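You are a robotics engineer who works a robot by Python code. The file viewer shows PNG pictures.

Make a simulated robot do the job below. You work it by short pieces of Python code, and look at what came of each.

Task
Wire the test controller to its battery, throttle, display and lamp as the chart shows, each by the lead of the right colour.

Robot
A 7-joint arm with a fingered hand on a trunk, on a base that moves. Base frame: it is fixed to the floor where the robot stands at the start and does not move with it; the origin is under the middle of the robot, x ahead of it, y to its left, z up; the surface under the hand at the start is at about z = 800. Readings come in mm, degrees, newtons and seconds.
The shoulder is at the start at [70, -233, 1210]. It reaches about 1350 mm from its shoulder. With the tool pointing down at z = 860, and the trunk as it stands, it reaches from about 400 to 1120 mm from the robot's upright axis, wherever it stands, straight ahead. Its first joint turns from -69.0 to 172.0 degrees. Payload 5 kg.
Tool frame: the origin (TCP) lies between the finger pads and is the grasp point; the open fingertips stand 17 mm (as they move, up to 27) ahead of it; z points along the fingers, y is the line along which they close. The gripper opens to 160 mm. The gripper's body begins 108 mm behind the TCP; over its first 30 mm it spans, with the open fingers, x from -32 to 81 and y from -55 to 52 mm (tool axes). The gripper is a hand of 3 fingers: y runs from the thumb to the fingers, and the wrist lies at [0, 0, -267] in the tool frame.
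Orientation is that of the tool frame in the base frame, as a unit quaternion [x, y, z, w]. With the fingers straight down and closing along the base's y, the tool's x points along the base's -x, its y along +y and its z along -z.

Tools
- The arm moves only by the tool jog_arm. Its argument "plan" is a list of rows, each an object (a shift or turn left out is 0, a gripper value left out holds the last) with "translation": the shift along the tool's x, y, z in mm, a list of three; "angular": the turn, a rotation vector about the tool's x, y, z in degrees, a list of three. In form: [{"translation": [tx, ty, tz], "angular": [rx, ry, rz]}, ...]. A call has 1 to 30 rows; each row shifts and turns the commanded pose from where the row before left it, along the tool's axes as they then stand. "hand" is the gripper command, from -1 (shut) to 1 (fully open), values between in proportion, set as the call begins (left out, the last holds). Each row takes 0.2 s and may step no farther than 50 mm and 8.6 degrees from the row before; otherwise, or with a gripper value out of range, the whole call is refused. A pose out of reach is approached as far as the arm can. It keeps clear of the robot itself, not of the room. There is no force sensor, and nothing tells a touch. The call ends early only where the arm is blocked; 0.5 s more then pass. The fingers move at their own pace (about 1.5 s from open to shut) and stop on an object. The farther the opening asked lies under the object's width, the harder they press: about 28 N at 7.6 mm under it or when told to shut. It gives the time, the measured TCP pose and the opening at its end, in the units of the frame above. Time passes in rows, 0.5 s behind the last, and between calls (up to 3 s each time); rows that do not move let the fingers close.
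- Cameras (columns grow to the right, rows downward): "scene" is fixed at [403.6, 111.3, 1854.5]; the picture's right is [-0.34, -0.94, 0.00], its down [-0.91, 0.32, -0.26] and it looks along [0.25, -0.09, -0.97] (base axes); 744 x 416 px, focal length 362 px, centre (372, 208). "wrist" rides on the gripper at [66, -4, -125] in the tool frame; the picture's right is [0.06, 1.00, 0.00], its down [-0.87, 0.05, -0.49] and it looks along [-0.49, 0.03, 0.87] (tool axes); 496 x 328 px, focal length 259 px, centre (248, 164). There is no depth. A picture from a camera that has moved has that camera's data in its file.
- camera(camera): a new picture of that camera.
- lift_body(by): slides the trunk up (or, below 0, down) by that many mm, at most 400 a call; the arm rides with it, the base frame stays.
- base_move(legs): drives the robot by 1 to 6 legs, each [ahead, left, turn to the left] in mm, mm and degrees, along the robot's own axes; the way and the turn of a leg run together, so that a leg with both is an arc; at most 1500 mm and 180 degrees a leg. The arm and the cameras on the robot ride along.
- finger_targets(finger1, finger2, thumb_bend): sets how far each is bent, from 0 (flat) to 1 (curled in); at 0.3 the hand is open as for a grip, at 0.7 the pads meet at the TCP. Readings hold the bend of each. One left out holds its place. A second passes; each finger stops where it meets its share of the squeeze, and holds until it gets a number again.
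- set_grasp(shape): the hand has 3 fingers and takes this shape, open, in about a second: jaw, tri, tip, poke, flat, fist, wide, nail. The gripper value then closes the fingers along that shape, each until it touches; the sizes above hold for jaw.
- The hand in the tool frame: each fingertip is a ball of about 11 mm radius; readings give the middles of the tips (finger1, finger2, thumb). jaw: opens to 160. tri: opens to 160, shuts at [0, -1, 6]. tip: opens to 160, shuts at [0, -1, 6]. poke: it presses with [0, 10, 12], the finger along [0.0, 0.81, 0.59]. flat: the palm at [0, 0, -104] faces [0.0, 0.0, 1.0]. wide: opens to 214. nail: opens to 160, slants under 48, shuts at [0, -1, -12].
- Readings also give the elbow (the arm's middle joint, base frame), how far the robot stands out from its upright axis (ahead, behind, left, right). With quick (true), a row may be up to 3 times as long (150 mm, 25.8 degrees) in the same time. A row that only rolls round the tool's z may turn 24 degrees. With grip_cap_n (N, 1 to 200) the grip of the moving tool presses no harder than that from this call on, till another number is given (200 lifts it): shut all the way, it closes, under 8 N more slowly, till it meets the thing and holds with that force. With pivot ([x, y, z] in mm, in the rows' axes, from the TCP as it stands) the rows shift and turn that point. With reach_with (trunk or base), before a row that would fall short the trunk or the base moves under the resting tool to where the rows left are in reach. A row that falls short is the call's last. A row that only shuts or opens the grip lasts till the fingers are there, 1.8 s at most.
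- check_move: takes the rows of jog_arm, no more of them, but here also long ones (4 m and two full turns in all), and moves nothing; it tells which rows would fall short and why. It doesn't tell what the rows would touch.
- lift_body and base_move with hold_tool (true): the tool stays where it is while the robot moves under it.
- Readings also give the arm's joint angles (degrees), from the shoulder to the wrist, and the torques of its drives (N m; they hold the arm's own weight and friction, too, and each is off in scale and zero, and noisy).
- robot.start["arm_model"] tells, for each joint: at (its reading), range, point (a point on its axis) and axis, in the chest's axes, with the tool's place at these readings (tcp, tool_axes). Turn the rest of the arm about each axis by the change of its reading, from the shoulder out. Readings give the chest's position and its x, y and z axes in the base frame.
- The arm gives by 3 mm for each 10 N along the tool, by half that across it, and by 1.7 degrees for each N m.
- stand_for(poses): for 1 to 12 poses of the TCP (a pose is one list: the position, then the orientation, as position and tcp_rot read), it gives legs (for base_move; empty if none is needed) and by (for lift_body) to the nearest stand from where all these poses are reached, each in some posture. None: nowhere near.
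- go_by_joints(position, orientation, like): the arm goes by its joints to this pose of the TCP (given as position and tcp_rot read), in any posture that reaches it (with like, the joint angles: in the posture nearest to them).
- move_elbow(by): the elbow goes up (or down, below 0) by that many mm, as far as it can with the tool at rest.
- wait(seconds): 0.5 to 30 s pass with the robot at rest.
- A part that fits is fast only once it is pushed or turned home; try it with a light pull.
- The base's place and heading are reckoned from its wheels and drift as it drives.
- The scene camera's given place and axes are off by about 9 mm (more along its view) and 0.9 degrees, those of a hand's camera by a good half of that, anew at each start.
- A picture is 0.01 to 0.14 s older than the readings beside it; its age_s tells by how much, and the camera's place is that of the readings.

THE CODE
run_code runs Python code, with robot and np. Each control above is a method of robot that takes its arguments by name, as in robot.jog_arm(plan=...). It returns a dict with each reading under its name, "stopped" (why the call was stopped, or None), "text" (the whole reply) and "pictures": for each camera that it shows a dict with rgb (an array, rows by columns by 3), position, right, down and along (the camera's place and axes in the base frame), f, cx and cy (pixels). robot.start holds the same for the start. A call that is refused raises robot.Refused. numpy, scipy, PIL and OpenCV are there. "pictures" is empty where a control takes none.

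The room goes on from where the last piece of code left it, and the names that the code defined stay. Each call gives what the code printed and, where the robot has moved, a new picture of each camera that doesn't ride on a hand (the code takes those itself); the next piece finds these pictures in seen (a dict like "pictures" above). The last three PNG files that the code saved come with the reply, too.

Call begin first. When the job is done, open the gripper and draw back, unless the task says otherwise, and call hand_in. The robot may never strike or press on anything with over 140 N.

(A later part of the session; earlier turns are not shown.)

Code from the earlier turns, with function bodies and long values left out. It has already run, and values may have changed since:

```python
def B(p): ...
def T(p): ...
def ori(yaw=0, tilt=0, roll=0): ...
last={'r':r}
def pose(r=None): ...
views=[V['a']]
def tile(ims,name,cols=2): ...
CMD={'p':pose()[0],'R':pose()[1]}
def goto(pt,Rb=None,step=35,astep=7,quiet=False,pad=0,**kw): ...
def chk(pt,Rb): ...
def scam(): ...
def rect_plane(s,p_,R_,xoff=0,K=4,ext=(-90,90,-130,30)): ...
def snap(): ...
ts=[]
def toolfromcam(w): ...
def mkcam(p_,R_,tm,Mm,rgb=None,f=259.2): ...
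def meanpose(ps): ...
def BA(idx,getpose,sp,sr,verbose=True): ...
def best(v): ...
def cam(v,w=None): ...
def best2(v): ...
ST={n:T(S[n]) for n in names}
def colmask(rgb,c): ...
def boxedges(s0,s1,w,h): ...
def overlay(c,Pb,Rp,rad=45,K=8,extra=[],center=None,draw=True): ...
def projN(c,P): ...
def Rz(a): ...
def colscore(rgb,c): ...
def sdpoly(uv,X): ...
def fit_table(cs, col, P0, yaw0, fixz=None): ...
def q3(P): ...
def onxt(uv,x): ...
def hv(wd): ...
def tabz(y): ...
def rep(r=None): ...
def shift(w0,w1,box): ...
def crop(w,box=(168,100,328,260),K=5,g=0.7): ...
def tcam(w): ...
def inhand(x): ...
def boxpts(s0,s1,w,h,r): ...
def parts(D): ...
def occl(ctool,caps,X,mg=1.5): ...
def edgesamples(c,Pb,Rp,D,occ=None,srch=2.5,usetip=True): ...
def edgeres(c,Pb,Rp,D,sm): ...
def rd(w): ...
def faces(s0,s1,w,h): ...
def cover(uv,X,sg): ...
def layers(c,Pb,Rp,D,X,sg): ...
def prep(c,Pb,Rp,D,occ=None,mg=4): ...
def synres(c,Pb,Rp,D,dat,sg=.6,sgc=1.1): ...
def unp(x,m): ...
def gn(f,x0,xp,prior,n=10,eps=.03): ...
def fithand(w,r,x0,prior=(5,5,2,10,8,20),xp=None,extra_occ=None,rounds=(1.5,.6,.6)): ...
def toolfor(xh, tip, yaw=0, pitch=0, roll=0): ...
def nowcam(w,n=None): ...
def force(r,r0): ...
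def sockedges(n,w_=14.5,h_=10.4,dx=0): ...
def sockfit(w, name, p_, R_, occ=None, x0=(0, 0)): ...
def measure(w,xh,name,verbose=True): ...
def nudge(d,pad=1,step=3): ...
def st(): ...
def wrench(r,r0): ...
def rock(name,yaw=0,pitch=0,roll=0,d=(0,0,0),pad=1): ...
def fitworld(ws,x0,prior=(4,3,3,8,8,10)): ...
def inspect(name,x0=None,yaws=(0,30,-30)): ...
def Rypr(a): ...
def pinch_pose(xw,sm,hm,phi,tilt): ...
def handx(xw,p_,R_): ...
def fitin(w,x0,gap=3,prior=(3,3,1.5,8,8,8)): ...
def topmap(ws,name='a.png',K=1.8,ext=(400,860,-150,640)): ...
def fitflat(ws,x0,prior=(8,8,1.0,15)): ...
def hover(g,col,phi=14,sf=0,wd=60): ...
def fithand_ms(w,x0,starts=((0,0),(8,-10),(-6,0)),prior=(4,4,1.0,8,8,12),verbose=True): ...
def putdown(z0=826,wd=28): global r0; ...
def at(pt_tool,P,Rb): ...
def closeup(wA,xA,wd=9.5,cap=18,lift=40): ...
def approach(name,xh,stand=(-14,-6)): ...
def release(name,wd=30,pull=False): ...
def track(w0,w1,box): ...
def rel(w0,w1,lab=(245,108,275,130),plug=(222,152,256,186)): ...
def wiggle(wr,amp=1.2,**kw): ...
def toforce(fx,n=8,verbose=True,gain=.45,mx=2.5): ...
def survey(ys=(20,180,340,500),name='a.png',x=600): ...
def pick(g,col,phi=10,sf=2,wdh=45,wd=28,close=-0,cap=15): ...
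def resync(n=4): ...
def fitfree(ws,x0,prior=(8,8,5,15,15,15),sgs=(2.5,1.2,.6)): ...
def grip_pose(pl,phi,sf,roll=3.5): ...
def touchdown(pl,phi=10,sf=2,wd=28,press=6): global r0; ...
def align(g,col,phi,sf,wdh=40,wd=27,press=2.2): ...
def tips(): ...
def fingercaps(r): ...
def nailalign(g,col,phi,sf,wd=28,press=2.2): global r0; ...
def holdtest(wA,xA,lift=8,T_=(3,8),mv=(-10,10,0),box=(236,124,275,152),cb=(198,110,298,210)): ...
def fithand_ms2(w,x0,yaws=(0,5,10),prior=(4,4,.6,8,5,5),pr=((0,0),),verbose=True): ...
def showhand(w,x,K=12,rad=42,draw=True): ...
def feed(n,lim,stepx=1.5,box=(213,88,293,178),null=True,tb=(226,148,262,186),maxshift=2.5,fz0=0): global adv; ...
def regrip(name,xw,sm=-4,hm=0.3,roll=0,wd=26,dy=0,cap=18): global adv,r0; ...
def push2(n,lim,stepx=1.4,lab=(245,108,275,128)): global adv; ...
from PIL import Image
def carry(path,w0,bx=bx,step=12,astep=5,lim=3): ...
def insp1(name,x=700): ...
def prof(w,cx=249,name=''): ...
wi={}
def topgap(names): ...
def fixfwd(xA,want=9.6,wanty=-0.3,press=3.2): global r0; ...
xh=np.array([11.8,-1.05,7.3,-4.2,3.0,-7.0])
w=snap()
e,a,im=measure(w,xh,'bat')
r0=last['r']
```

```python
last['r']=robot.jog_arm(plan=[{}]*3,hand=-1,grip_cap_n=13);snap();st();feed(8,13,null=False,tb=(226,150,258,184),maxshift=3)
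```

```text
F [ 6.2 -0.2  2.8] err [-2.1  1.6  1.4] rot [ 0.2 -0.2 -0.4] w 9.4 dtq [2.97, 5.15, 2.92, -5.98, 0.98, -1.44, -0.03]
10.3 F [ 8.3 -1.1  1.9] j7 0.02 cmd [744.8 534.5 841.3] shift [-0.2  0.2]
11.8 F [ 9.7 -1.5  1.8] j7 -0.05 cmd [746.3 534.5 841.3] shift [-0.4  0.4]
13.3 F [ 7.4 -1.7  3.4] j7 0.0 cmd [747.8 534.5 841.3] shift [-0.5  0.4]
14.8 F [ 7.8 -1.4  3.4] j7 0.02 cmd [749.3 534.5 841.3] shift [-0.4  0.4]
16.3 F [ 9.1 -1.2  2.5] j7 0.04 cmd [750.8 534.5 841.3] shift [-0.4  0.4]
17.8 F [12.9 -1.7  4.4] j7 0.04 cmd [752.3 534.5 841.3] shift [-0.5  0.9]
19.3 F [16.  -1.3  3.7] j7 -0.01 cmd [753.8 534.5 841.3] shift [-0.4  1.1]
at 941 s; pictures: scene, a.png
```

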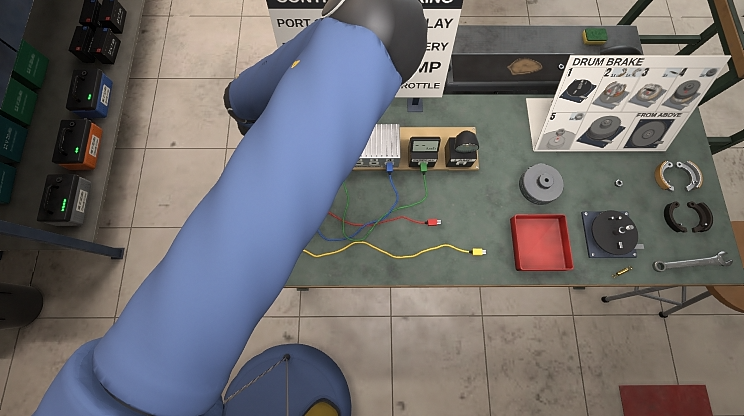

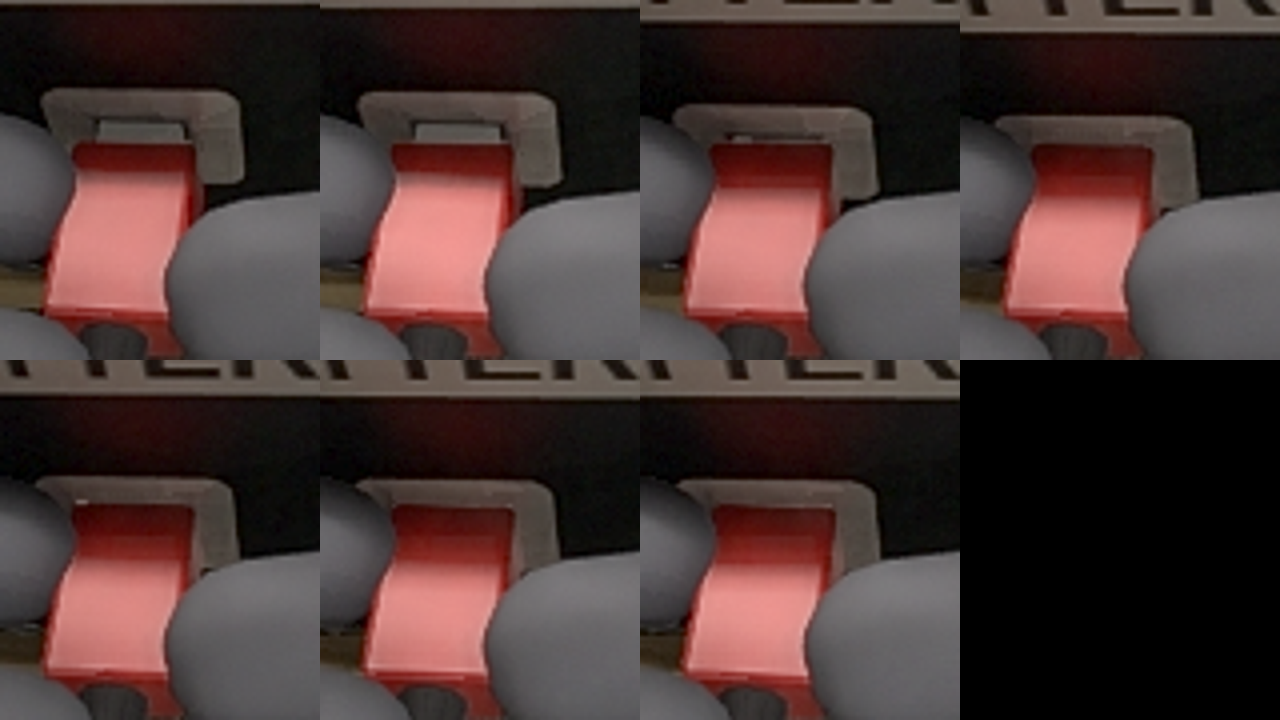

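```python
wr=snap();toforce(0.5);w2=snap();toforce(-4);w3=snap();toforce(7);toforce(.5);w4=snap()
tile([crop(w_,(213,88,293,178),4) for w_ in (wr,w2,w3,w4)],'b.png',4)
last['r']=robot.jog_arm(plan=[{}]*4,hand=hv(32));st()
nudge([-10,0,28],step=8);goto([690,533,895],ori(0,0),step=12,astep=4,quiet=True)
last['r']=robot.set_grasp(shape='jaw')
wi['bat']=insp1('bat');tile([prof(wi[n],name=n) for n in ('bat','thr')],'c.png',2)
ws=survey(ys=(-20,160,340,520),x=610)
```

```text
[746.3 535.  841.3] F [-0.4  0.3  4.7] err [-0.9 -1.2  1.1] rot [ 0.1 -0.3 -0.3] w 8.8 dtq [1.87, 1.86, 1.48, 0.04, 0.26, 0.23, 0.03]
[744.7 534.9 841.3] F [-3.3  0.8  2.4] err [ 1.9 -0.3  2.4] rot [ 0.2 -0.3 -0.4] w 8.8 dtq [0.66, -2.46, 0.32, 3.27, -0.15, 0.88, -0.08]
[749.7 534.7 841.3] F [ 7.  -0.5  2.6] err [-2.6 -0.2  2.2] rot [ 0.3 -0.2 -0.1] w 8.8 dtq [3.36, 5.65, 2.57, -7.37, 1.01, -1.6, 0.02]
[746.1 534.8 841.3] F [0.3 0.2 4.8] err [ 0.6 -0.   2.8] rot [ 0.3 -0.3 -0.3] w 8.6 dtq [2.43, 1.25, 1.76, -0.85, 0.28, 0.06, -0.04]
F [-0.1 -0.4  1.4] err [-0.9  0.1  2.9] rot [ 0.3 -0.3 -0.3] w 32.3 dtq [0.36, 0.07, 0.34, -0.64, -0.11, 0.03, -0.04]
T [605.9 -20.  975.4] yaw,roll,tilt [-0.2  0.  -7.7] w 159.1 q [2.0, 117.4, -110.0, 98.9, 11.3, 24.5, 49.5] stop None
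at 962 s; pictures: scene, b.png, c.png, a.png
```

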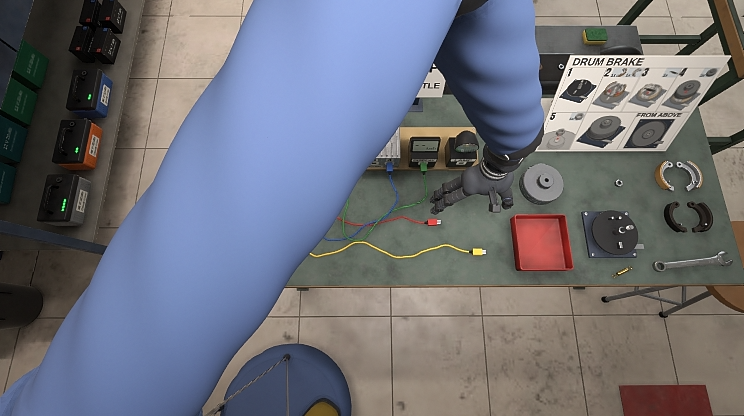

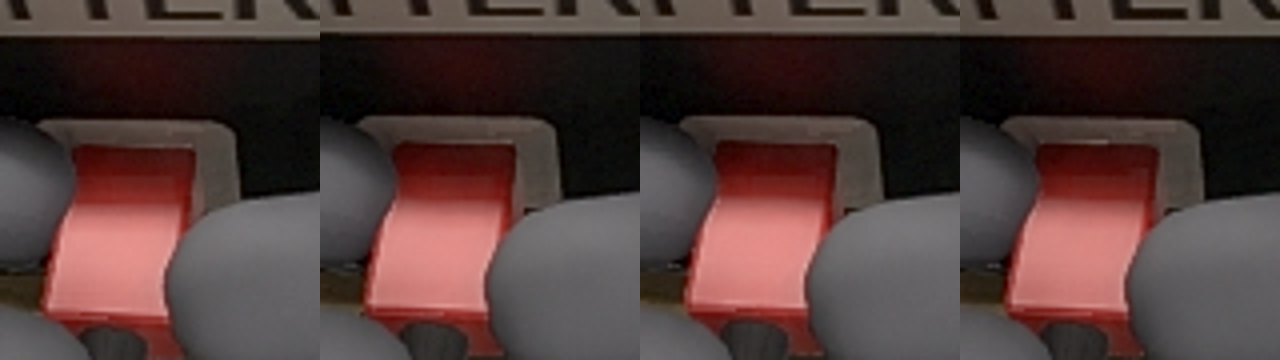

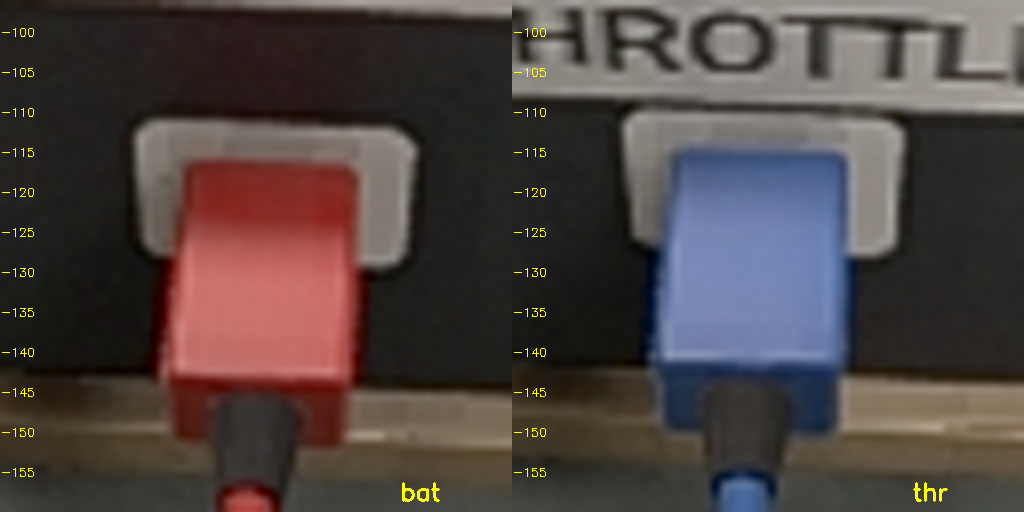

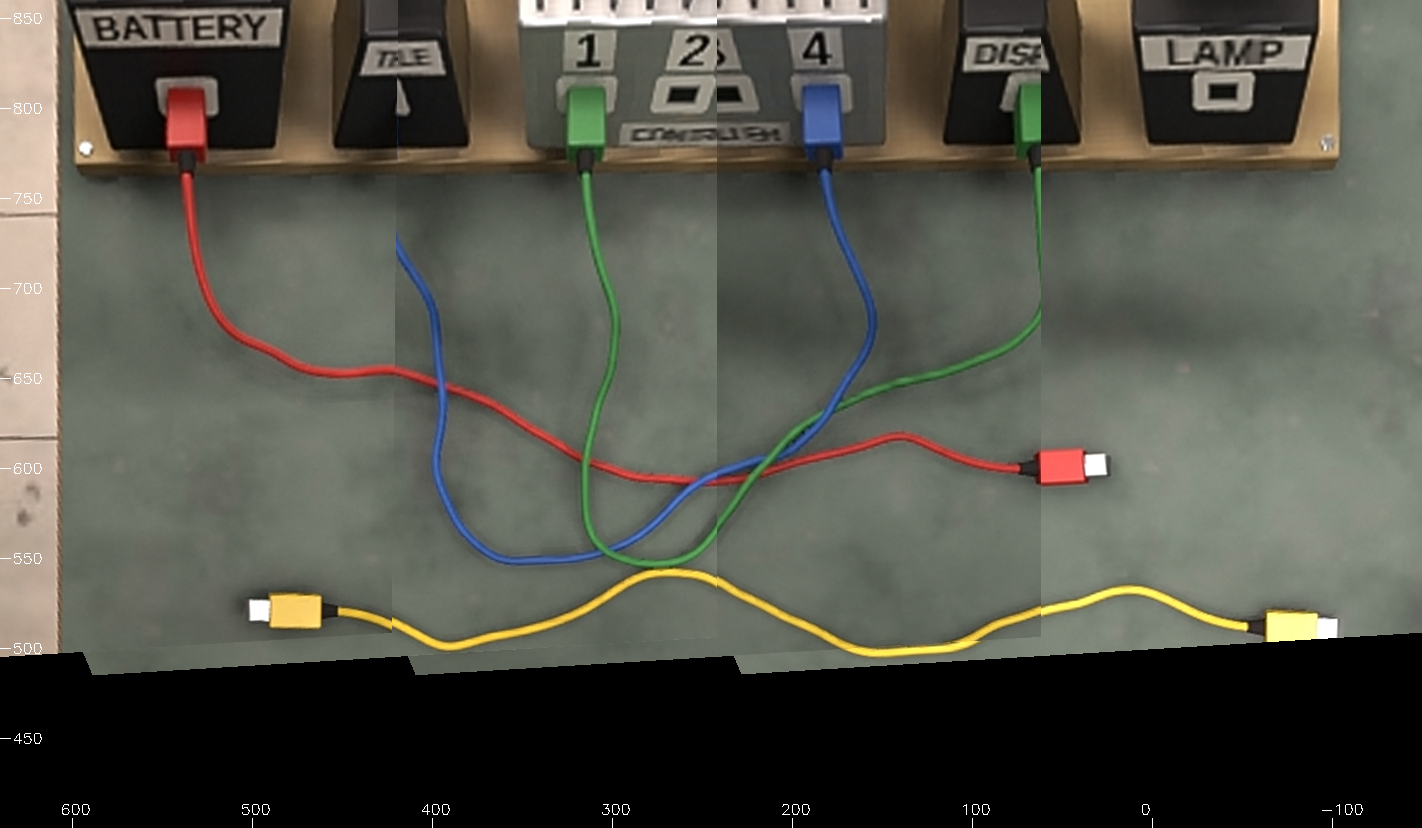

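```python
def capsT(shape,tipsy,P,Rb):
    # finger capsules in the table frame for tool pose P (table), Rb (base)
    r={'shape':shape,'fingertips':tipsy}
    return [(T(B(P)+Rb@a),T(B(P)+Rb@b),rad) for a,b,rad in fingercaps(r)]
def boxd(X,lo,hi):
    d=np.maximum(np.maximum(np.array(lo)-X,X-np.array(hi)),0);return np.linalg.norm(d,axis=-1)
def clear(caps,nbs):
    out={}
    names=['f1','f1','f2','f2','th','th','th']
    for n in nbs:
        y,z=ST[n][1],ST[n][2]-.3;best={}
        for i,(a,b,rad) in enumerate(caps):
            X=a+np.linspace(0,1,30)[:,None]*(b-a)
            if i==5: X=a+np.linspace(.4,.6,5)[:,None]*(b-a)
            d1=boxd(X,[743.4,y-9,z-6],[771,y+9,z+6]).min()-rad
            d2=boxd(X,[736,y,z],[743.4,y,z]).min()-rad-3.8
            d3=boxd(X,[700,y,z-1],[736,y,z-1]).min()-rad-2.4
            for k,d in (('body',d1),('boot',d2),('cable',d3)):
                if d<best.get(k,(99,))[0]: best[k]=(round(float(d),1),names[i])
        out[n]=best
    f=min((771.2-max(a[0],b[0])-rad,names[i]) for i,(a,b,rad) in enumerate(caps) if i!=5 and max(a[2],b[2])<900);out['face']=(round(float(f[0]),1),f[1])
    return out
tn=[[15,11.8,-11.7],[-15,17,-11.9],[0,-20,-14]]
for xh_ in ([11.8,-1,7.3,-4.2,3,-7],[10.3,-1.3,7.1,-12.2,-4.4,-3],[10.7,-2.3,8.1,-11.7,.3,1],[12,-1,7.3,-12,0,-7],[12,-1,7.3,-12,0,-11],[14,-1,7.3,-20,0,-3]):
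    print(xh_)
    for d in (-3,1,4.5,12):
        P,Rb=toolfor(np.array(xh_),ST['p2']+[d,0,0]);print('  ',d,clear(capsT('nail',tn,P,Rb),['p1']))
```

```text
[11.8, -1, 7.3, -4.2, 3, -7]
   -3 {'p1': {'body': (-2.3, 'f2'), 'boot': (2.1, 'f2'), 'cable': (6.0, 'f2')}, 'face': (15.0, 'f2')}
   1 {'p1': {'body': (-2.3, 'f2'), 'boot': (2.6, 'f2'), 'cable': (7.8, 'f2')}, 'face': (11.0, 'f2')}
   4.5 {'p1': {'body': (-2.3, 'f2'), 'boot': (3.8, 'f2'), 'cable': (8.2, 'f1')}, 'face': (7.5, 'f2')}
   12 {'p1': {'body': (-2.3, 'f2'), 'boot': (7.0, 'f1'), 'cable': (8.2, 'f1')}, 'face': (-0.0, 'f2')}
[10.3, -1.3, 7.1, -12.2, -4.4, -3]
   -3 {'p1': {'body': (-3.8, 'f2'), 'boot': (-1.2, 'f2'), 'cable': (1.3, 'f2')}, 'face': (15.0, 'th')}
   1 {'p1': {'body': (-4.9, 'f2'), 'boot': (-1.2, 'f2'), 'cable': (2.3, 'f2')}, 'face': (11.0, 'th')}
   4.5 {'p1': {'body': (-4.9, 'f2'), 'boot': (-1.0, 'f2'), 'cable': (3.8, 'f2')}, 'face': (7.5, 'th')}
   12 {'p1': {'body': (-4.9, 'f2'), 'boot': (1.6, 'f2'), 'cable': (5.3, 'f1')}, 'face': (-0.0, 'th')}
[10.7, -2.3, 8.1, -11.7, 0.3, 1]
   -3 {'p1': {'body': (-6.8, 'f2'), 'boot': (-5.1, 'f2'), 'cable': (-2.4, 'f2')}, 'face': (12.1, 'th')}
   1 {'p1': {'body': (-8.5, 'f2'), 'boot': (-5.1, 'f2'), 'cable': (-1.0, 'f2')}, 'face': (8.1, 'th')}
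   4.5 {'p1': {'body': (-8.5, 'f2'), 'boot': (-4.7, 'f2'), 'cable': (1.0, 'f2')}, 'face': (4.6, 'th')}
   12 {'p1': {'body': (-8.5, 'f2'), 'boot': (-1.0, 'f2'), 'cable': (3.6, 'f1')}, 'face': (-2.9, 'th')}
[12, -1, 7.3, -12, 0, -7]
   -3 {'p1': {'body': (-1.0, 'f2'), 'boot': (2.2, 'f2'), 'cable': (4.6, 'f2')}, 'face': (13.0, 'th')}
   1 {'p1': {'body': (-2.1, 'f2'), 'boot': (2.2, 'f2'), 'cable': (5.3, 'f2')}, 'face': (9.0, 'th')}
   4.5 {'p1': {'body': (-2.2, 'f2'), 'boot': (2.2, 'f2'), 'cable': (6.5, 'f2')}, 'face': (5.5, 'th')}
   12 {'p1': {'body': (-2.2, 'f2'), 'boot': (4.3, 'f2'), 'cable': (9.4, 'f1')}, 'face': (-2.0, 'th')}
[12, -1, 7.3, -12, 0, -11]
   -3 {'p1': {'body': (1.2, 'f2'), 'boot': (5.2, 'f2'), 'cable': (7.6, 'f2')}, 'face': (13.0, 'th')}
   1 {'p1': {'body': (0.4, 'f2'), 'boot': (5.2, 'f2'), 'cable': (8.2, 'f2')}, 'face': (9.0, 'th')}
   4.5 {'p1': {'body': (0.3, 'f2'), 'boot': (5.2, 'f2'), 'cable': (9.2, 'f2')}, 'face': (5.5, 'th')}
   12 {'p1': {'body': (0.3, 'f2'), 'boot': (7.0, 'f2'), 'cable': (11.6, 'f1')}, 'face': (-2.0, 'th')}
[14, -1, 7.3, -20, 0, -3]
   -3 {'p1': {'body': (2.3, 'f2'), 'boot': (1.0, 'f2'), 'cable': (2.1, 'f2')}, 'face': (5.9, 'th')}
   1 {'p1': {'body': (-0.8, 'f2'), 'boot': (-0.0, 'f2'), 'cable': (2.1, 'f2')}, 'face': (1.9, 'th')}
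   4.5 {'p1': {'body': (-3.0, 'f2'), 'boot': (-0.2, 'f2'), 'cable': (2.1, 'f2')}, 'face': (-1.6, 'th')}
   12 {'p1': {'body': (-4.2, 'f2'), 'boot': (-0.1, 'f2'), 'cable': (4.2, 'f2')}, 'face': (-9.1, 'th')}
at 962 s; pictures: none, as the robot has not moved
```

```python
def nailalign2(g,col,phi,fwd,roll,wd=28,press=3.2):
    global r0
    def gp(pl):
        Rg=ori(pl[3]+phi,0,roll)
        # tool-frame point that should sit over the plug centre: fwd ahead, between the ball centres
        P=np.array([pl[0],pl[1],0.])-T(Rg@[-fwd,-0.4,-12])*[1,1,0];P[2]=tabz(pl[1])-.3+25*np.sin(np.radians(abs(roll)));return P,Rg
    pl=np.array([g[0],g[1],tabz(g[1])+6,g[2]]);P,Rg=gp(pl)
    goto([P[0],P[1],868],Rg,step=20,pad=3,hand=hv(42),quiet=True);resync(2);w1=snap()
    pl=fit_table([nowcam(w1)[0]],col,pl[:3],pl[3],fixz=pl[2]);P,Rg=gp(pl)
    goto([P[0],P[1],834],Rg,step=15,pad=3,quiet=True);w2=snap()
    pl,ims=fitflat([w1,w2],pl,prior=(8,8,.05,15));print('plug',pl);tile(ims,'a.png')
    P,Rg=gp(pl)
    goto(P+[0,0,16],Rg,hand=hv(wd),step=8,pad=3,quiet=True)
    goto(P+[0,0,5],Rg,step=6,pad=1,quiet=True);r0=last['r']
    for i in range(14):
        nudge([0,0,-.7]);F=force(last['r'],r0)
        if F[2]<-press: break
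    print('contact z',round(T(CMD['p'])[2],1),'expected',round(P[2],1),F,tips())
    wA=snap();xA=fithand(wA,rd(wA),handx([*pl[:3],pl[3],0,0],CMD['p'],CMD['R']),prior=(4,4,1,8,.05,.05));print('before',xA[0]);return wA,xA[0]
print('thumb height rel. at roll +6:',T(ori(0,0,6)@[0,-20,0]))
goto([600,40,920],ori(-30,0),hand=hv(60),quiet=True)
last['r']=robot.set_grasp(shape='nail');last['r']=robot.jog_arm(plan=[{}],hand=hv(42))
goto([597,60,890],ori(-69,0,6),astep=7,pad=2);w=snap()
print(fit_table([nowcam(w)[0]],'r',[601,50,806],-89,fixz=tabz(50)+6))
Image.fromarray(np.ascontiguousarray(np.rot90(w['rgb'],2))).resize((992,656),Image.LANCZOS).save('b.png')
```

```text
thumb height rel. at roll +6: [  0.  -19.9  -2.1]
T [594.4  61.7 889.6] yaw,roll,tilt [-69.5   6.3  -0. ] w 39.3 q [21.9, 115.5, -120.4, 107.8, 11.8, 2.9, 113.2] stop None
Traceback (most recent call last):
  File "code139", line 24, in <module>
    print(fit_table([nowcam(w)[0]],'r',[601,50,806],-89,fixz=tabz(50)+6))
                     ~~~~~~^^^
  File "code42", line 4, in nowcam
    p_,R_=meanpose([pose(v[1]),toolfromcam(w),v[2],v[2]]);return mkcam(p_,R_,TM,MM,w['rgb']),p_,R_
          ~~~~~~~~^^^^^^^^^^^^^^^^^^^^^^^^^^^^^^^^^^^^^^^
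  File "code27", line 23, in meanpose
    def meanpose(ps): return np.mean([a[0] for a in ps],0),Rot.from_matrix(np.array([a[1] for a in ps])).mean().as_matrix()
                             ~~~~~~~^^^^^^^^^^^^^^^^^^^^^^
ValueError: setting an array element with a sequence. The requested array has an inhomogeneous shape after 2 dimensions. The detected shape was (4, 3) + inhomogeneous part.
at 969 s; pictures: scene
```

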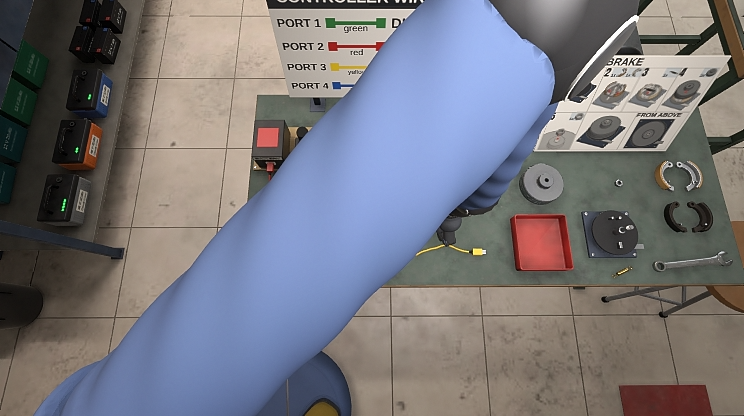

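```python
tipsN=tn
tt=np.array([pose(v[1])[1].T@(v[0]['position']-pose(v[1])[0]) for v in views[-200:]]);print(tt.mean(0),tt.std(0))
try: print(np.mean(ts,0),np.shape(ts))
except Exception as ex: print(ex)
tn=np.mean(ts,0) if (np.shape(ts)[-1:]==(3,) and np.abs(np.mean(ts,0)-tt.mean(0)).max()<1) else tt.mean(0);print(tn)
print(fit_table([nowcam(w)[0]],'r',[601,50,806],-89,fixz=tabz(50)+6))
Image.fromarray(np.ascontiguousarray(np.rot90(w['rgb'],2))).resize((992,656),Image.LANCZOS).save('b.png')
```

```text
[  66.4   -4.2 -124.3] [0.9 0.9 0.8]
[  66.5   -4.  -124.4] (28, 3)
[  66.5   -4.  -124.4]
[600.6  49.7 806.4 -88.6]
at 969 s; pictures: b.png
```

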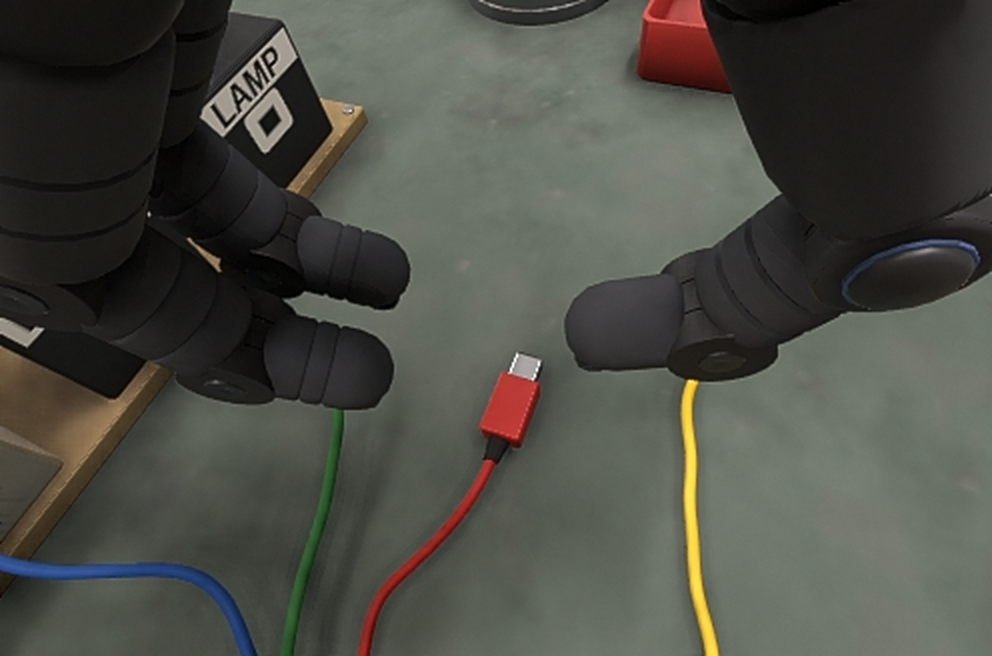

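```python
wA,xA=nailalign2((600.6,49.7,-88.6),'r',20,10,5)
tile([crop(wA,(178,90,308,220),5)],'b.png',1)
```

```text
resync [-4.9  1.2  1.5] [ 0.2 -0.1 -0.4]
plug [598.8  51.1 806.4 -87.4]
contact z 798.8 expected 802.2 [ 1.1  0.6 -6.7] [[25.1, -10.6], [23.9, -11.4], [-26.5, -13.9]]
before [  9.9  -1.    6.4 -19.9   1.7  -4.7]
at 982 s; pictures: scene, a.png, b.png
```

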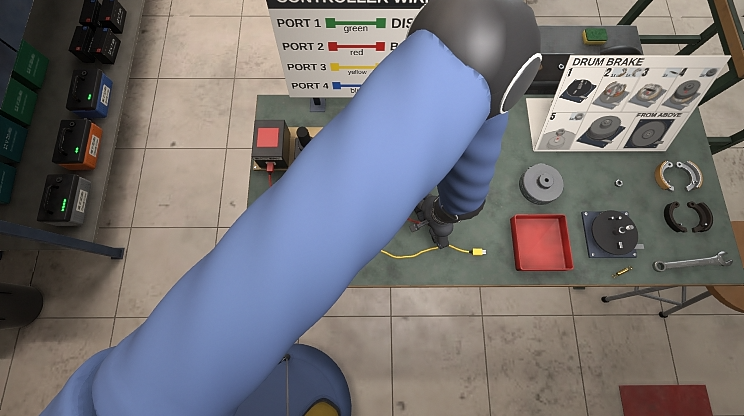

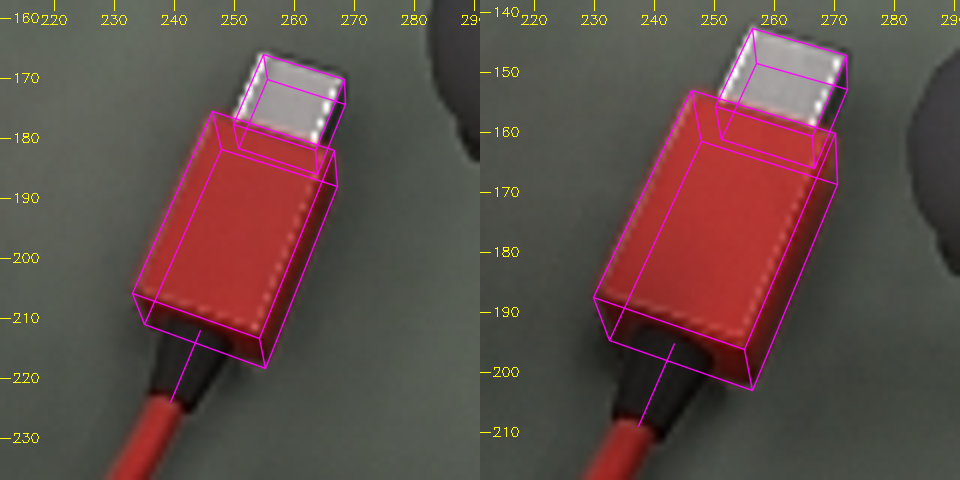

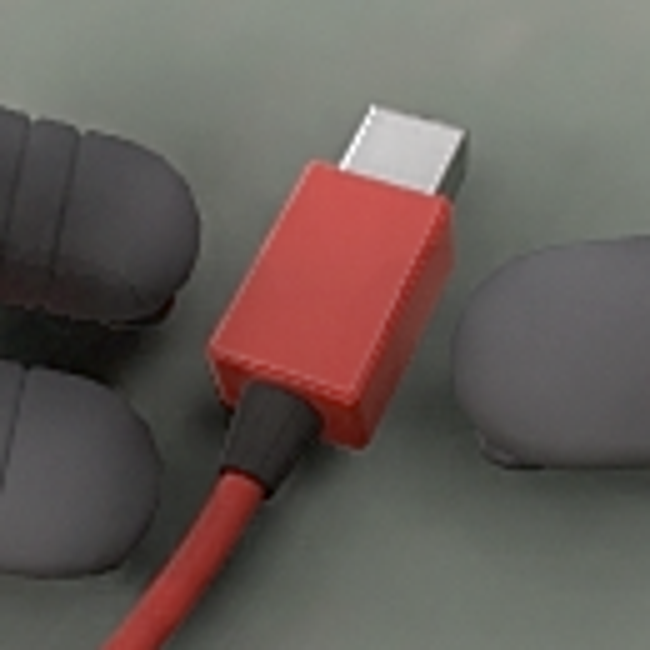

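```python
nudge([0,0,.4])
last['r']=robot.jog_arm(plan=[{}]*8,hand=-1,grip_cap_n=7)
xh=holdtest(wA,xA,lift=10,T_=(4,),mv=(10,10,0),box=(226,150,256,180),cb=(198,95,298,195))
xh=fithand_ms2(views[-1][0],[11,-1,7,-16,0,-7]);print(xh)
def clr(xh,name,nbs,shape='nail',ds=(-3,1,4.5,12),**kw):
    tp=last['r']['fingertips']
    for d_ in ds:
        P_,Rb_=toolfor(np.array(xh),ST[name]+[d_,0,0],**kw);print('  ',d_,clear(capsT(shape,tp,P_,Rb_),nbs))
clr(xh,'p2',['p1'])
```

```text
closed [[13.8, -13.2], [14.7, -12.0], [-20.4, -14.4]]
[([10.1, -2.2, 6.0, -13.5, 2.4, -2.9], 0.176), ([10.1, -2.2, 5.9, -13.5, 2.5, -2.9], 0.176)]
[[13.8, -13.2], [14.7, -12.0], [-20.4, -14.4]]
4 [0. 0.] [[13.8, -13.2], [14.7, -12.0], [-20.4, -14.4]]
away [0. 0.]
back [0. 0.] [[13.8, -13.2], [14.7, -12.0], [-20.4, -14.4]]
[([10.3, -2.2, 5.7, -13.6, 2.6, -3.0], 0.165)]
[([9.9, -2.2, 6.2, -13.4, 2.1, -3.0], 0.15), ([9.9, -2.2, 6.2, -13.4, 2.1, -3.0], 0.15), ([9.9, -2.2, 6.2, -13.4, 2.1, -3.0], 0.15), ([9.9, -2.2, 6.2, -13.4, 2.1, -3.0], 0.15)]
[  9.9  -2.2   6.2 -13.4   2.1  -3. ]
   -3 {'p1': {'body': (-2.7, 'f2'), 'boot': (0.7, 'f2'), 'cable': (3.3, 'f2')}, 'face': (7.7, 'th')}
   1 {'p1': {'body': (-3.3, 'f2'), 'boot': (0.7, 'f2'), 'cable': (4.4, 'f2')}, 'face': (3.7, 'th')}
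   4.5 {'p1': {'body': (-3.3, 'f2'), 'boot': (1.0, 'f2'), 'cable': (5.9, 'f2')}, 'face': (0.2, 'th')}
   12 {'p1': {'body': (-3.3, 'f2'), 'boot': (3.8, 'f2'), 'cable': (8.5, 'f1')}, 'face': (-7.3, 'th')}
at 993 s; pictures: scene, b.png
```

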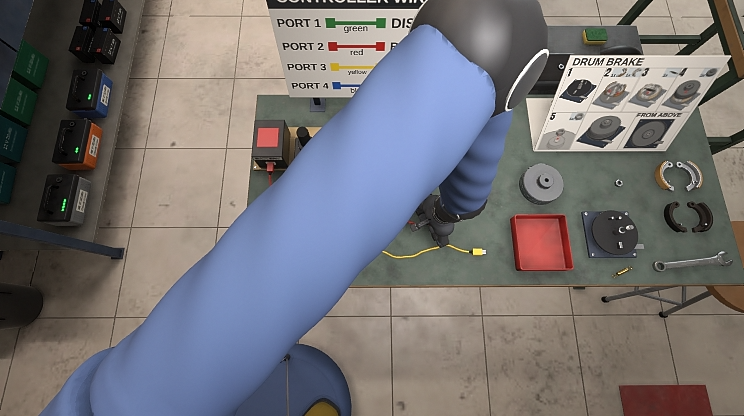

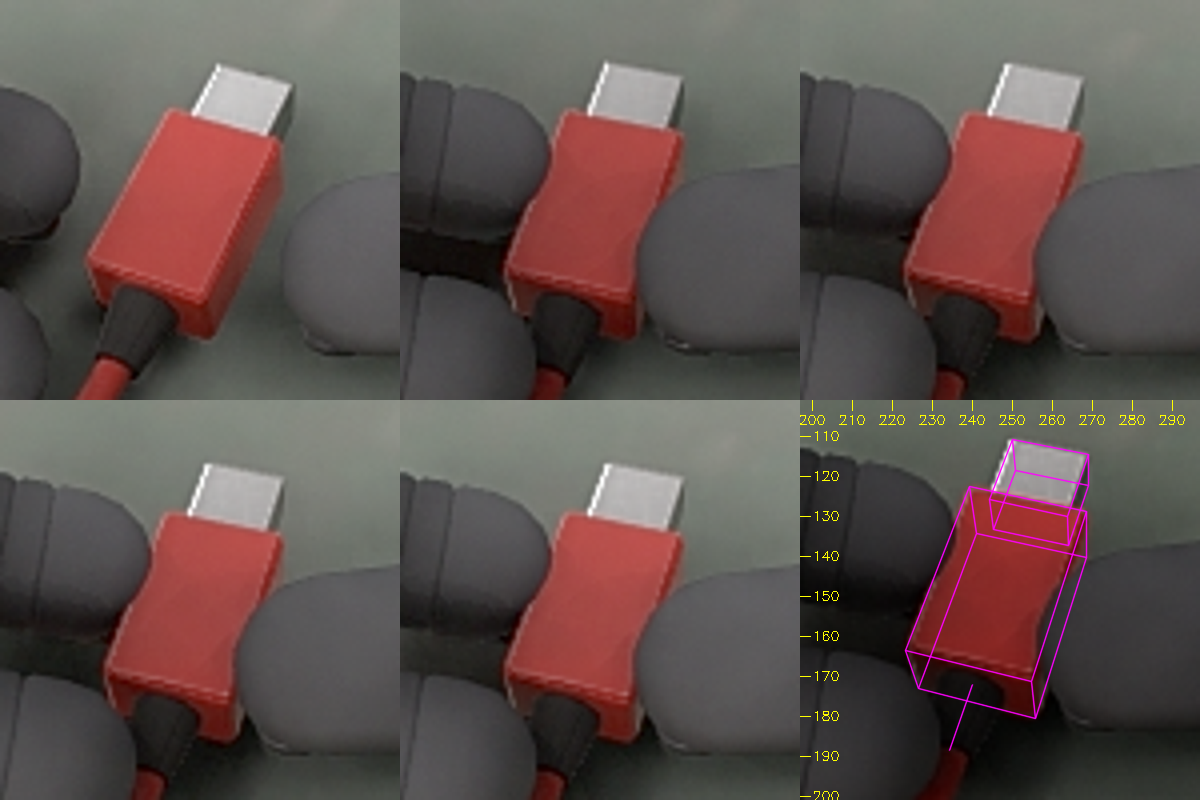

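```python
nudge([0,0,-8.5],step=3,pad=1);last['r']=robot.jog_arm(plan=[{}]*4,hand=hv(30));nudge([0,0,25],step=8,pad=2);w=snap()
pl=fit_table([nowcam(w)[0]],'r',[599,51,806.4],-84,fixz=tabz(50)+6);print(pl)
wA,xA=nailalign2((pl[0],pl[1],pl[3]),'r',18,11,9)
tile([crop(wA,(178,90,338,220),5)],'c.png',1)
```

```text
[596.   52.5 806.4 -85.4]
resync [ 0.4 -1.3 -0.7] [-0.1 -0.1  0.2]
plug [596.   52.7 806.4 -84.5]
contact z 800.6 expected 804.0 [-0.3  1.1 -5.1] [[25.2, -12.2], [25.4, -12.4], [-24.7, -13.2]]
before [ 12.5  -1.    4.8 -17.4   2.8  -8.6]
at 1010 s; pictures: scene, a.png, c.png
```

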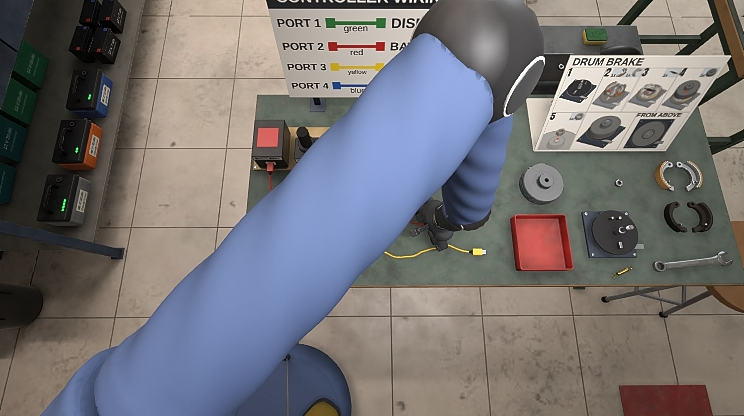

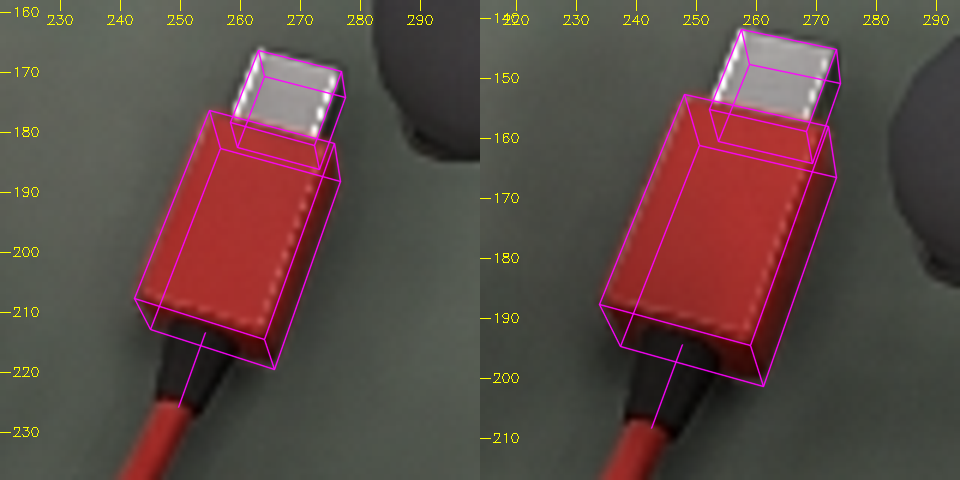

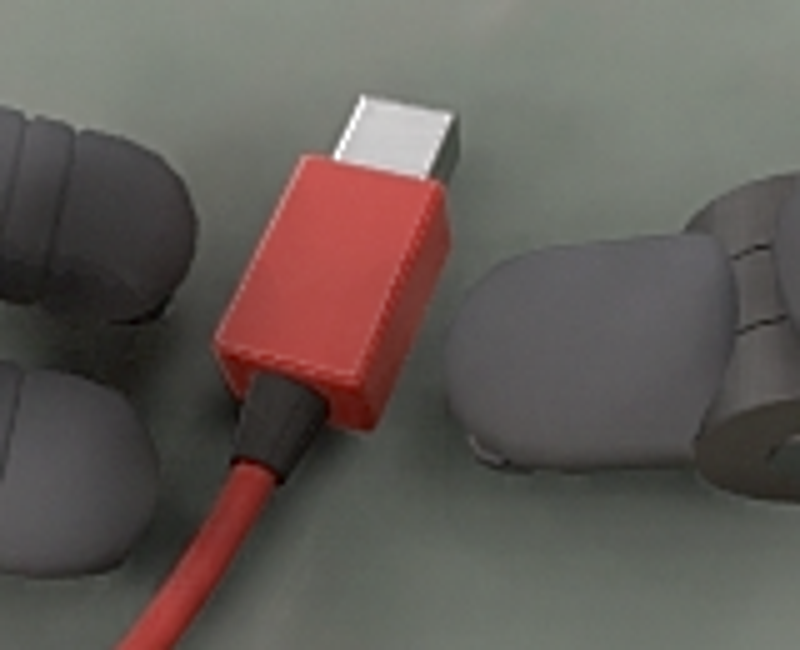

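```python
wA,xA=fixfwd(xA,want=11,wanty=-.6)
nudge([0,0,.3])
last['r']=robot.jog_arm(plan=[{}]*8,hand=-1,grip_cap_n=7)
xh=holdtest(wA,xA,lift=10,T_=(4,),mv=(10,10,0),box=(226,150,256,180),cb=(198,95,298,195))
xh=fithand_ms2(views[-1][0],[11,-1,6,-16,0,-7]);print(xh)
clr(xh,'p2',['p1'])
```

```text
z 799.8 [ 0.8 -0.  -3.8] before [ 10.   -1.2   4.7 -17.4   2.8  -8.6]
closed [[9.7, -10.9], [15.1, -12.8], [-19.4, -14.3]]
[([12.4, -2.1, 4.2, -7.9, 5.5, -8.3], 0.128), ([12.4, -2.1, 4.2, -7.9, 5.5, -8.3], 0.128)]
[[9.7, -10.9], [15.1, -12.8], [-19.4, -12.8]]
4 [0. 0.] [[9.7, -10.9], [15.1, -12.8], [-19.4, -12.8]]
away [0. 0.]
back [0. 0.] [[9.7, -10.9], [15.1, -12.8], [-19.4, -12.8]]
[([12.6, -2.1, 3.9, -8.1, 5.8, -8.3], 0.122)]
[([11.7, -2.2, 5.2, -7.7, 4.9, -8.2], 0.13), ([11.7, -2.2, 5.2, -7.7, 4.9, -8.2], 0.13), ([11.7, -2.2, 5.2, -7.7, 4.9, -8.2], 0.13), ([11.7, -2.2, 5.2, -7.7, 4.9, -8.2], 0.13)]
[11.7 -2.2  5.2 -7.7  4.9 -8.2]
   -3 {'p1': {'body': (1.7, 'f2'), 'boot': (6.2, 'f2'), 'cable': (9.4, 'f2')}, 'face': (13.6, 'th')}
   1 {'p1': {'body': (1.7, 'f2'), 'boot': (6.4, 'f2'), 'cable': (10.7, 'f2')}, 'face': (9.6, 'th')}
   4.5 {'p1': {'body': (1.7, 'f2'), 'boot': (7.1, 'f2'), 'cable': (12.3, 'f2')}, 'face': (6.1, 'th')}
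   12 {'p1': {'body': (1.7, 'f2'), 'boot': (10.2, 'f2'), 'cable': (12.4, 'f1')}, 'face': (-1.4, 'th')}
at 1027 s; pictures: scene, b.png
```

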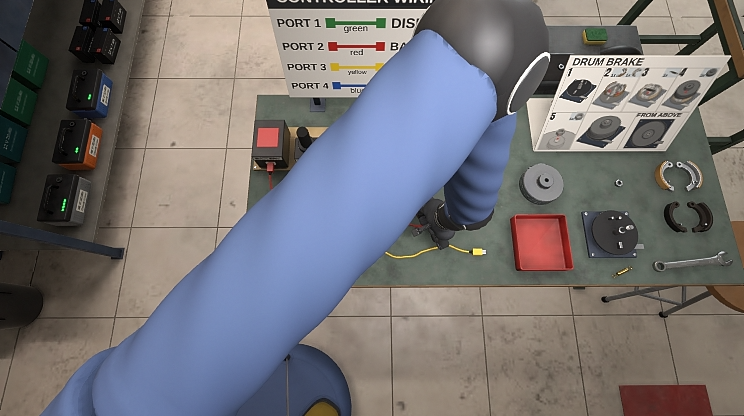

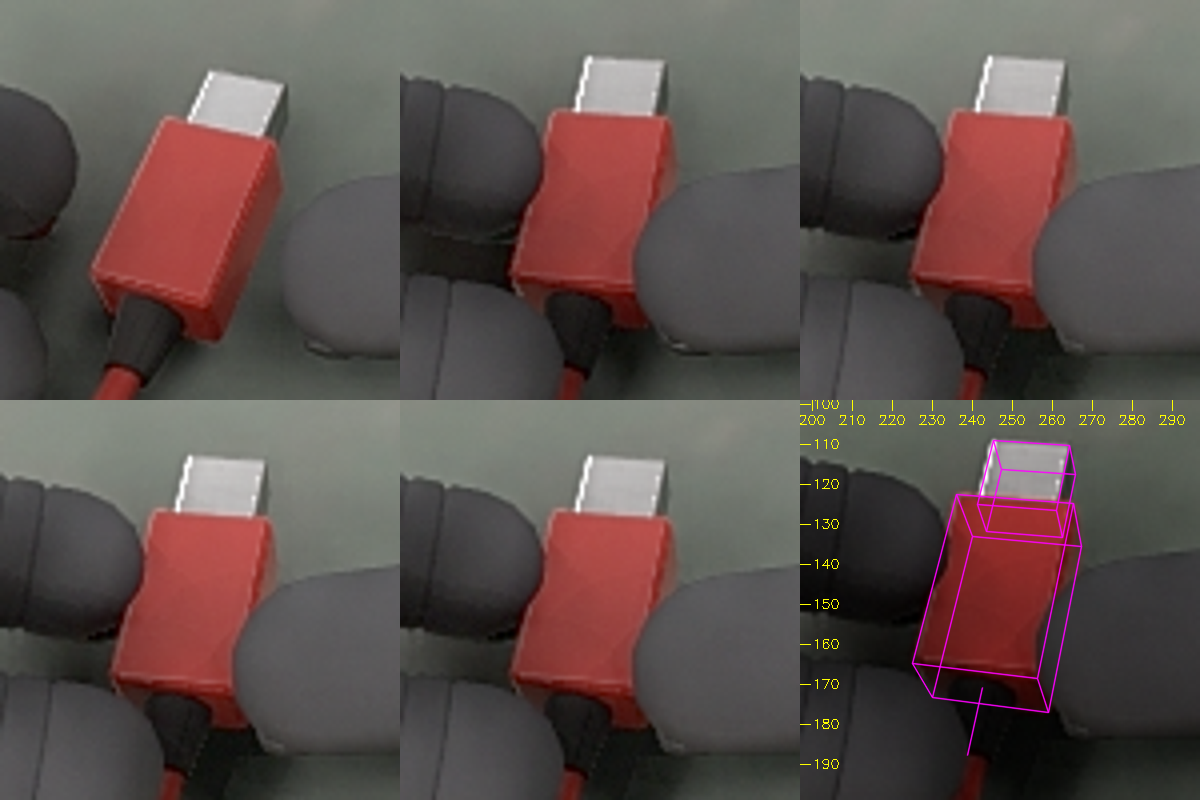

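```python
def carry(path,w0,bx,step=10,astep=4,lim=3,roll=0,tilt=0):
    ims=[]
    for p_,yw in path:
        goto(p_,ori(yw,tilt,roll),step=step,astep=astep,pad=1,quiet=True);w=snap();sh=track(w0,w,bx);print(p_,yw,sh,tips())
        ims.append(np.ascontiguousarray(np.rot90(w['rgb'],2)))
        if np.abs(sh).max()>lim: break
    tile(ims,'a.png',3)
w0=views[-1][0];bx=(226,156,256,186)
carry([([600,70,835],-60),([618,100,855],-40),([640,150,865],-20),([655,210,868],-5),([665,265,868],8)],w0,bx,roll=8)
resync(2);w=snap();xh2=fithand_ms2(w,[12,-2,4.8,-13,3,-7]);print(xh2)
tile([crop(w,(198,95,298,195),5),overlay(tcam(w),*inhand(xh2),rad=50,K=5)],'b.png')
```

```text
[600, 70, 835] -60 [-1.5 -1.9] [[9.7, -10.9], [15.1, -12.8], [-19.4, -12.8]]
[618, 100, 855] -40 [-5.5 -3.4] [[9.7, -10.9], [15.1, -12.8], [-19.4, -12.8]]
resync [1.1 0.3 0.5] [-0.1  0.2 -0.5]
[([12.0, -2.3, 4.7, -7.5, 5.4, -8.5], 0.177), ([12.0, -2.3, 4.7, -7.5, 5.4, -8.5], 0.177), ([12.0, -2.3, 4.7, -7.5, 5.4, -8.5], 0.177), ([12.0, -2.3, 4.7, -7.5, 5.4, -8.5], 0.177)]
[12.  -2.3  4.7 -7.5  5.4 -8.5]
at 1031 s; pictures: scene, a.png, b.png
```

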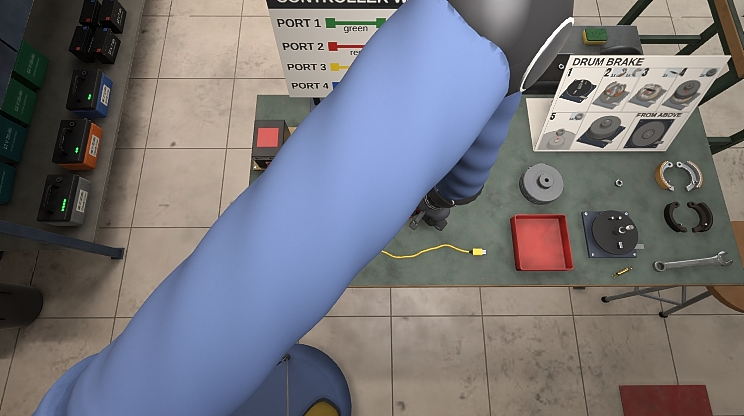

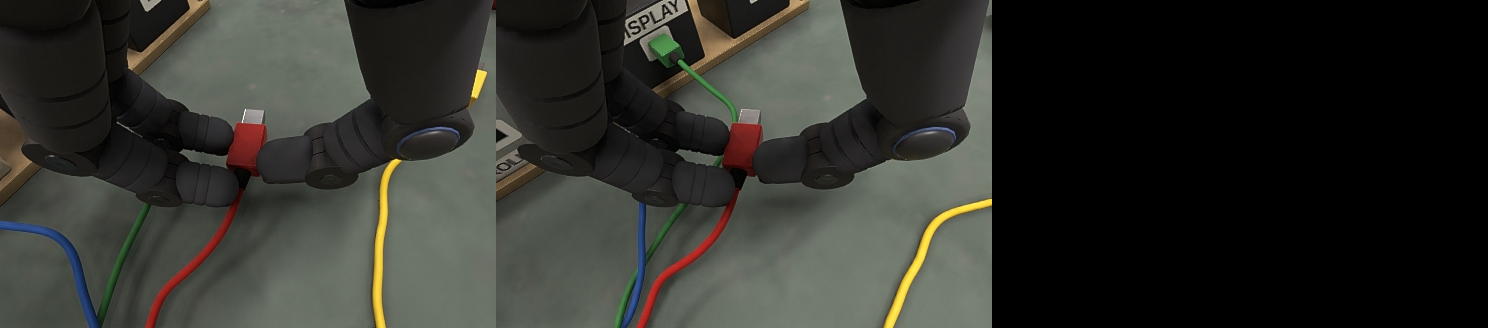

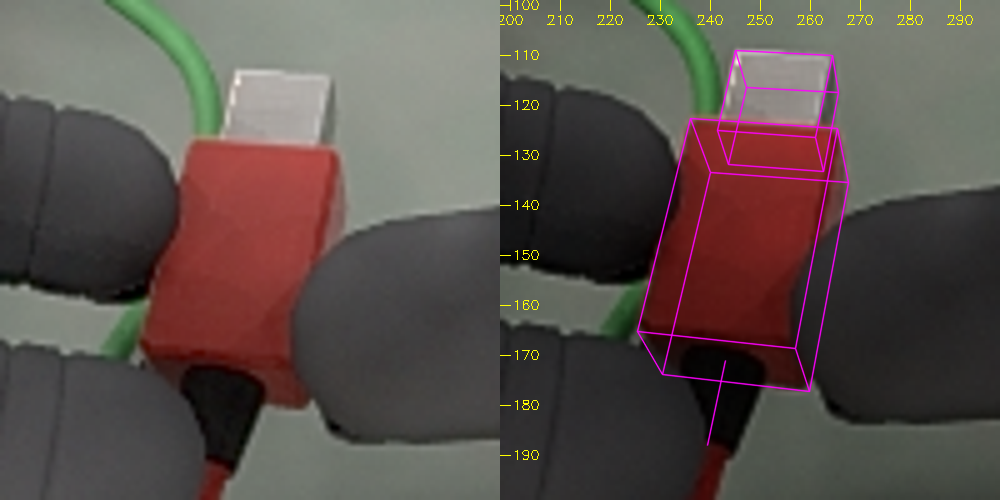

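```python
def carry2(path,xh,step=10,astep=4,roll=0,tilt=0):
    ims=[];x0=np.array(xh)
    for p_,yw in path:
        goto(p_,ori(yw,tilt,roll),step=step,astep=astep,pad=1,quiet=True);w=snap()
        x=fithand_ms2(w,x0,yaws=(0,),verbose=False);print(p_,yw,x,tips())
        ims.append(np.ascontiguousarray(np.rot90(w['rgb'],2)))
        if np.abs(x-x0)[3:].max()>5 or np.abs(x-x0)[:3].max()>2.5: print('CHANGED');break
    tile(ims,'a.png',3);tile([crop(w,(198,95,298,195),5),overlay(tcam(w),*inhand(x),rad=50,K=5)],'b.png');return x
xh2=carry2([([640,150,865],-20),([655,210,868],-5),([665,265,868],8)],xh2,roll=8)
```

```text
[640, 150, 865] -20 [12.  -2.3  4.8 -7.4  5.9 -8.3] [[9.7, -10.9], [15.1, -12.8], [-19.4, -12.8]]
[655, 210, 868] -5 [12.7 -2.3  4.  -7.5  6.3 -9. ] [[9.7, -11.1], [15.1, -12.8], [-19.4, -12.8]]
[665, 265, 868] 8 [ 12.8  -2.3   3.9  -7.9   6.2 -11.3] [[9.7, -11.1], [15.1, -12.8], [-19.4, -12.8]]
at 1037 s; pictures: scene, a.png, b.png
```

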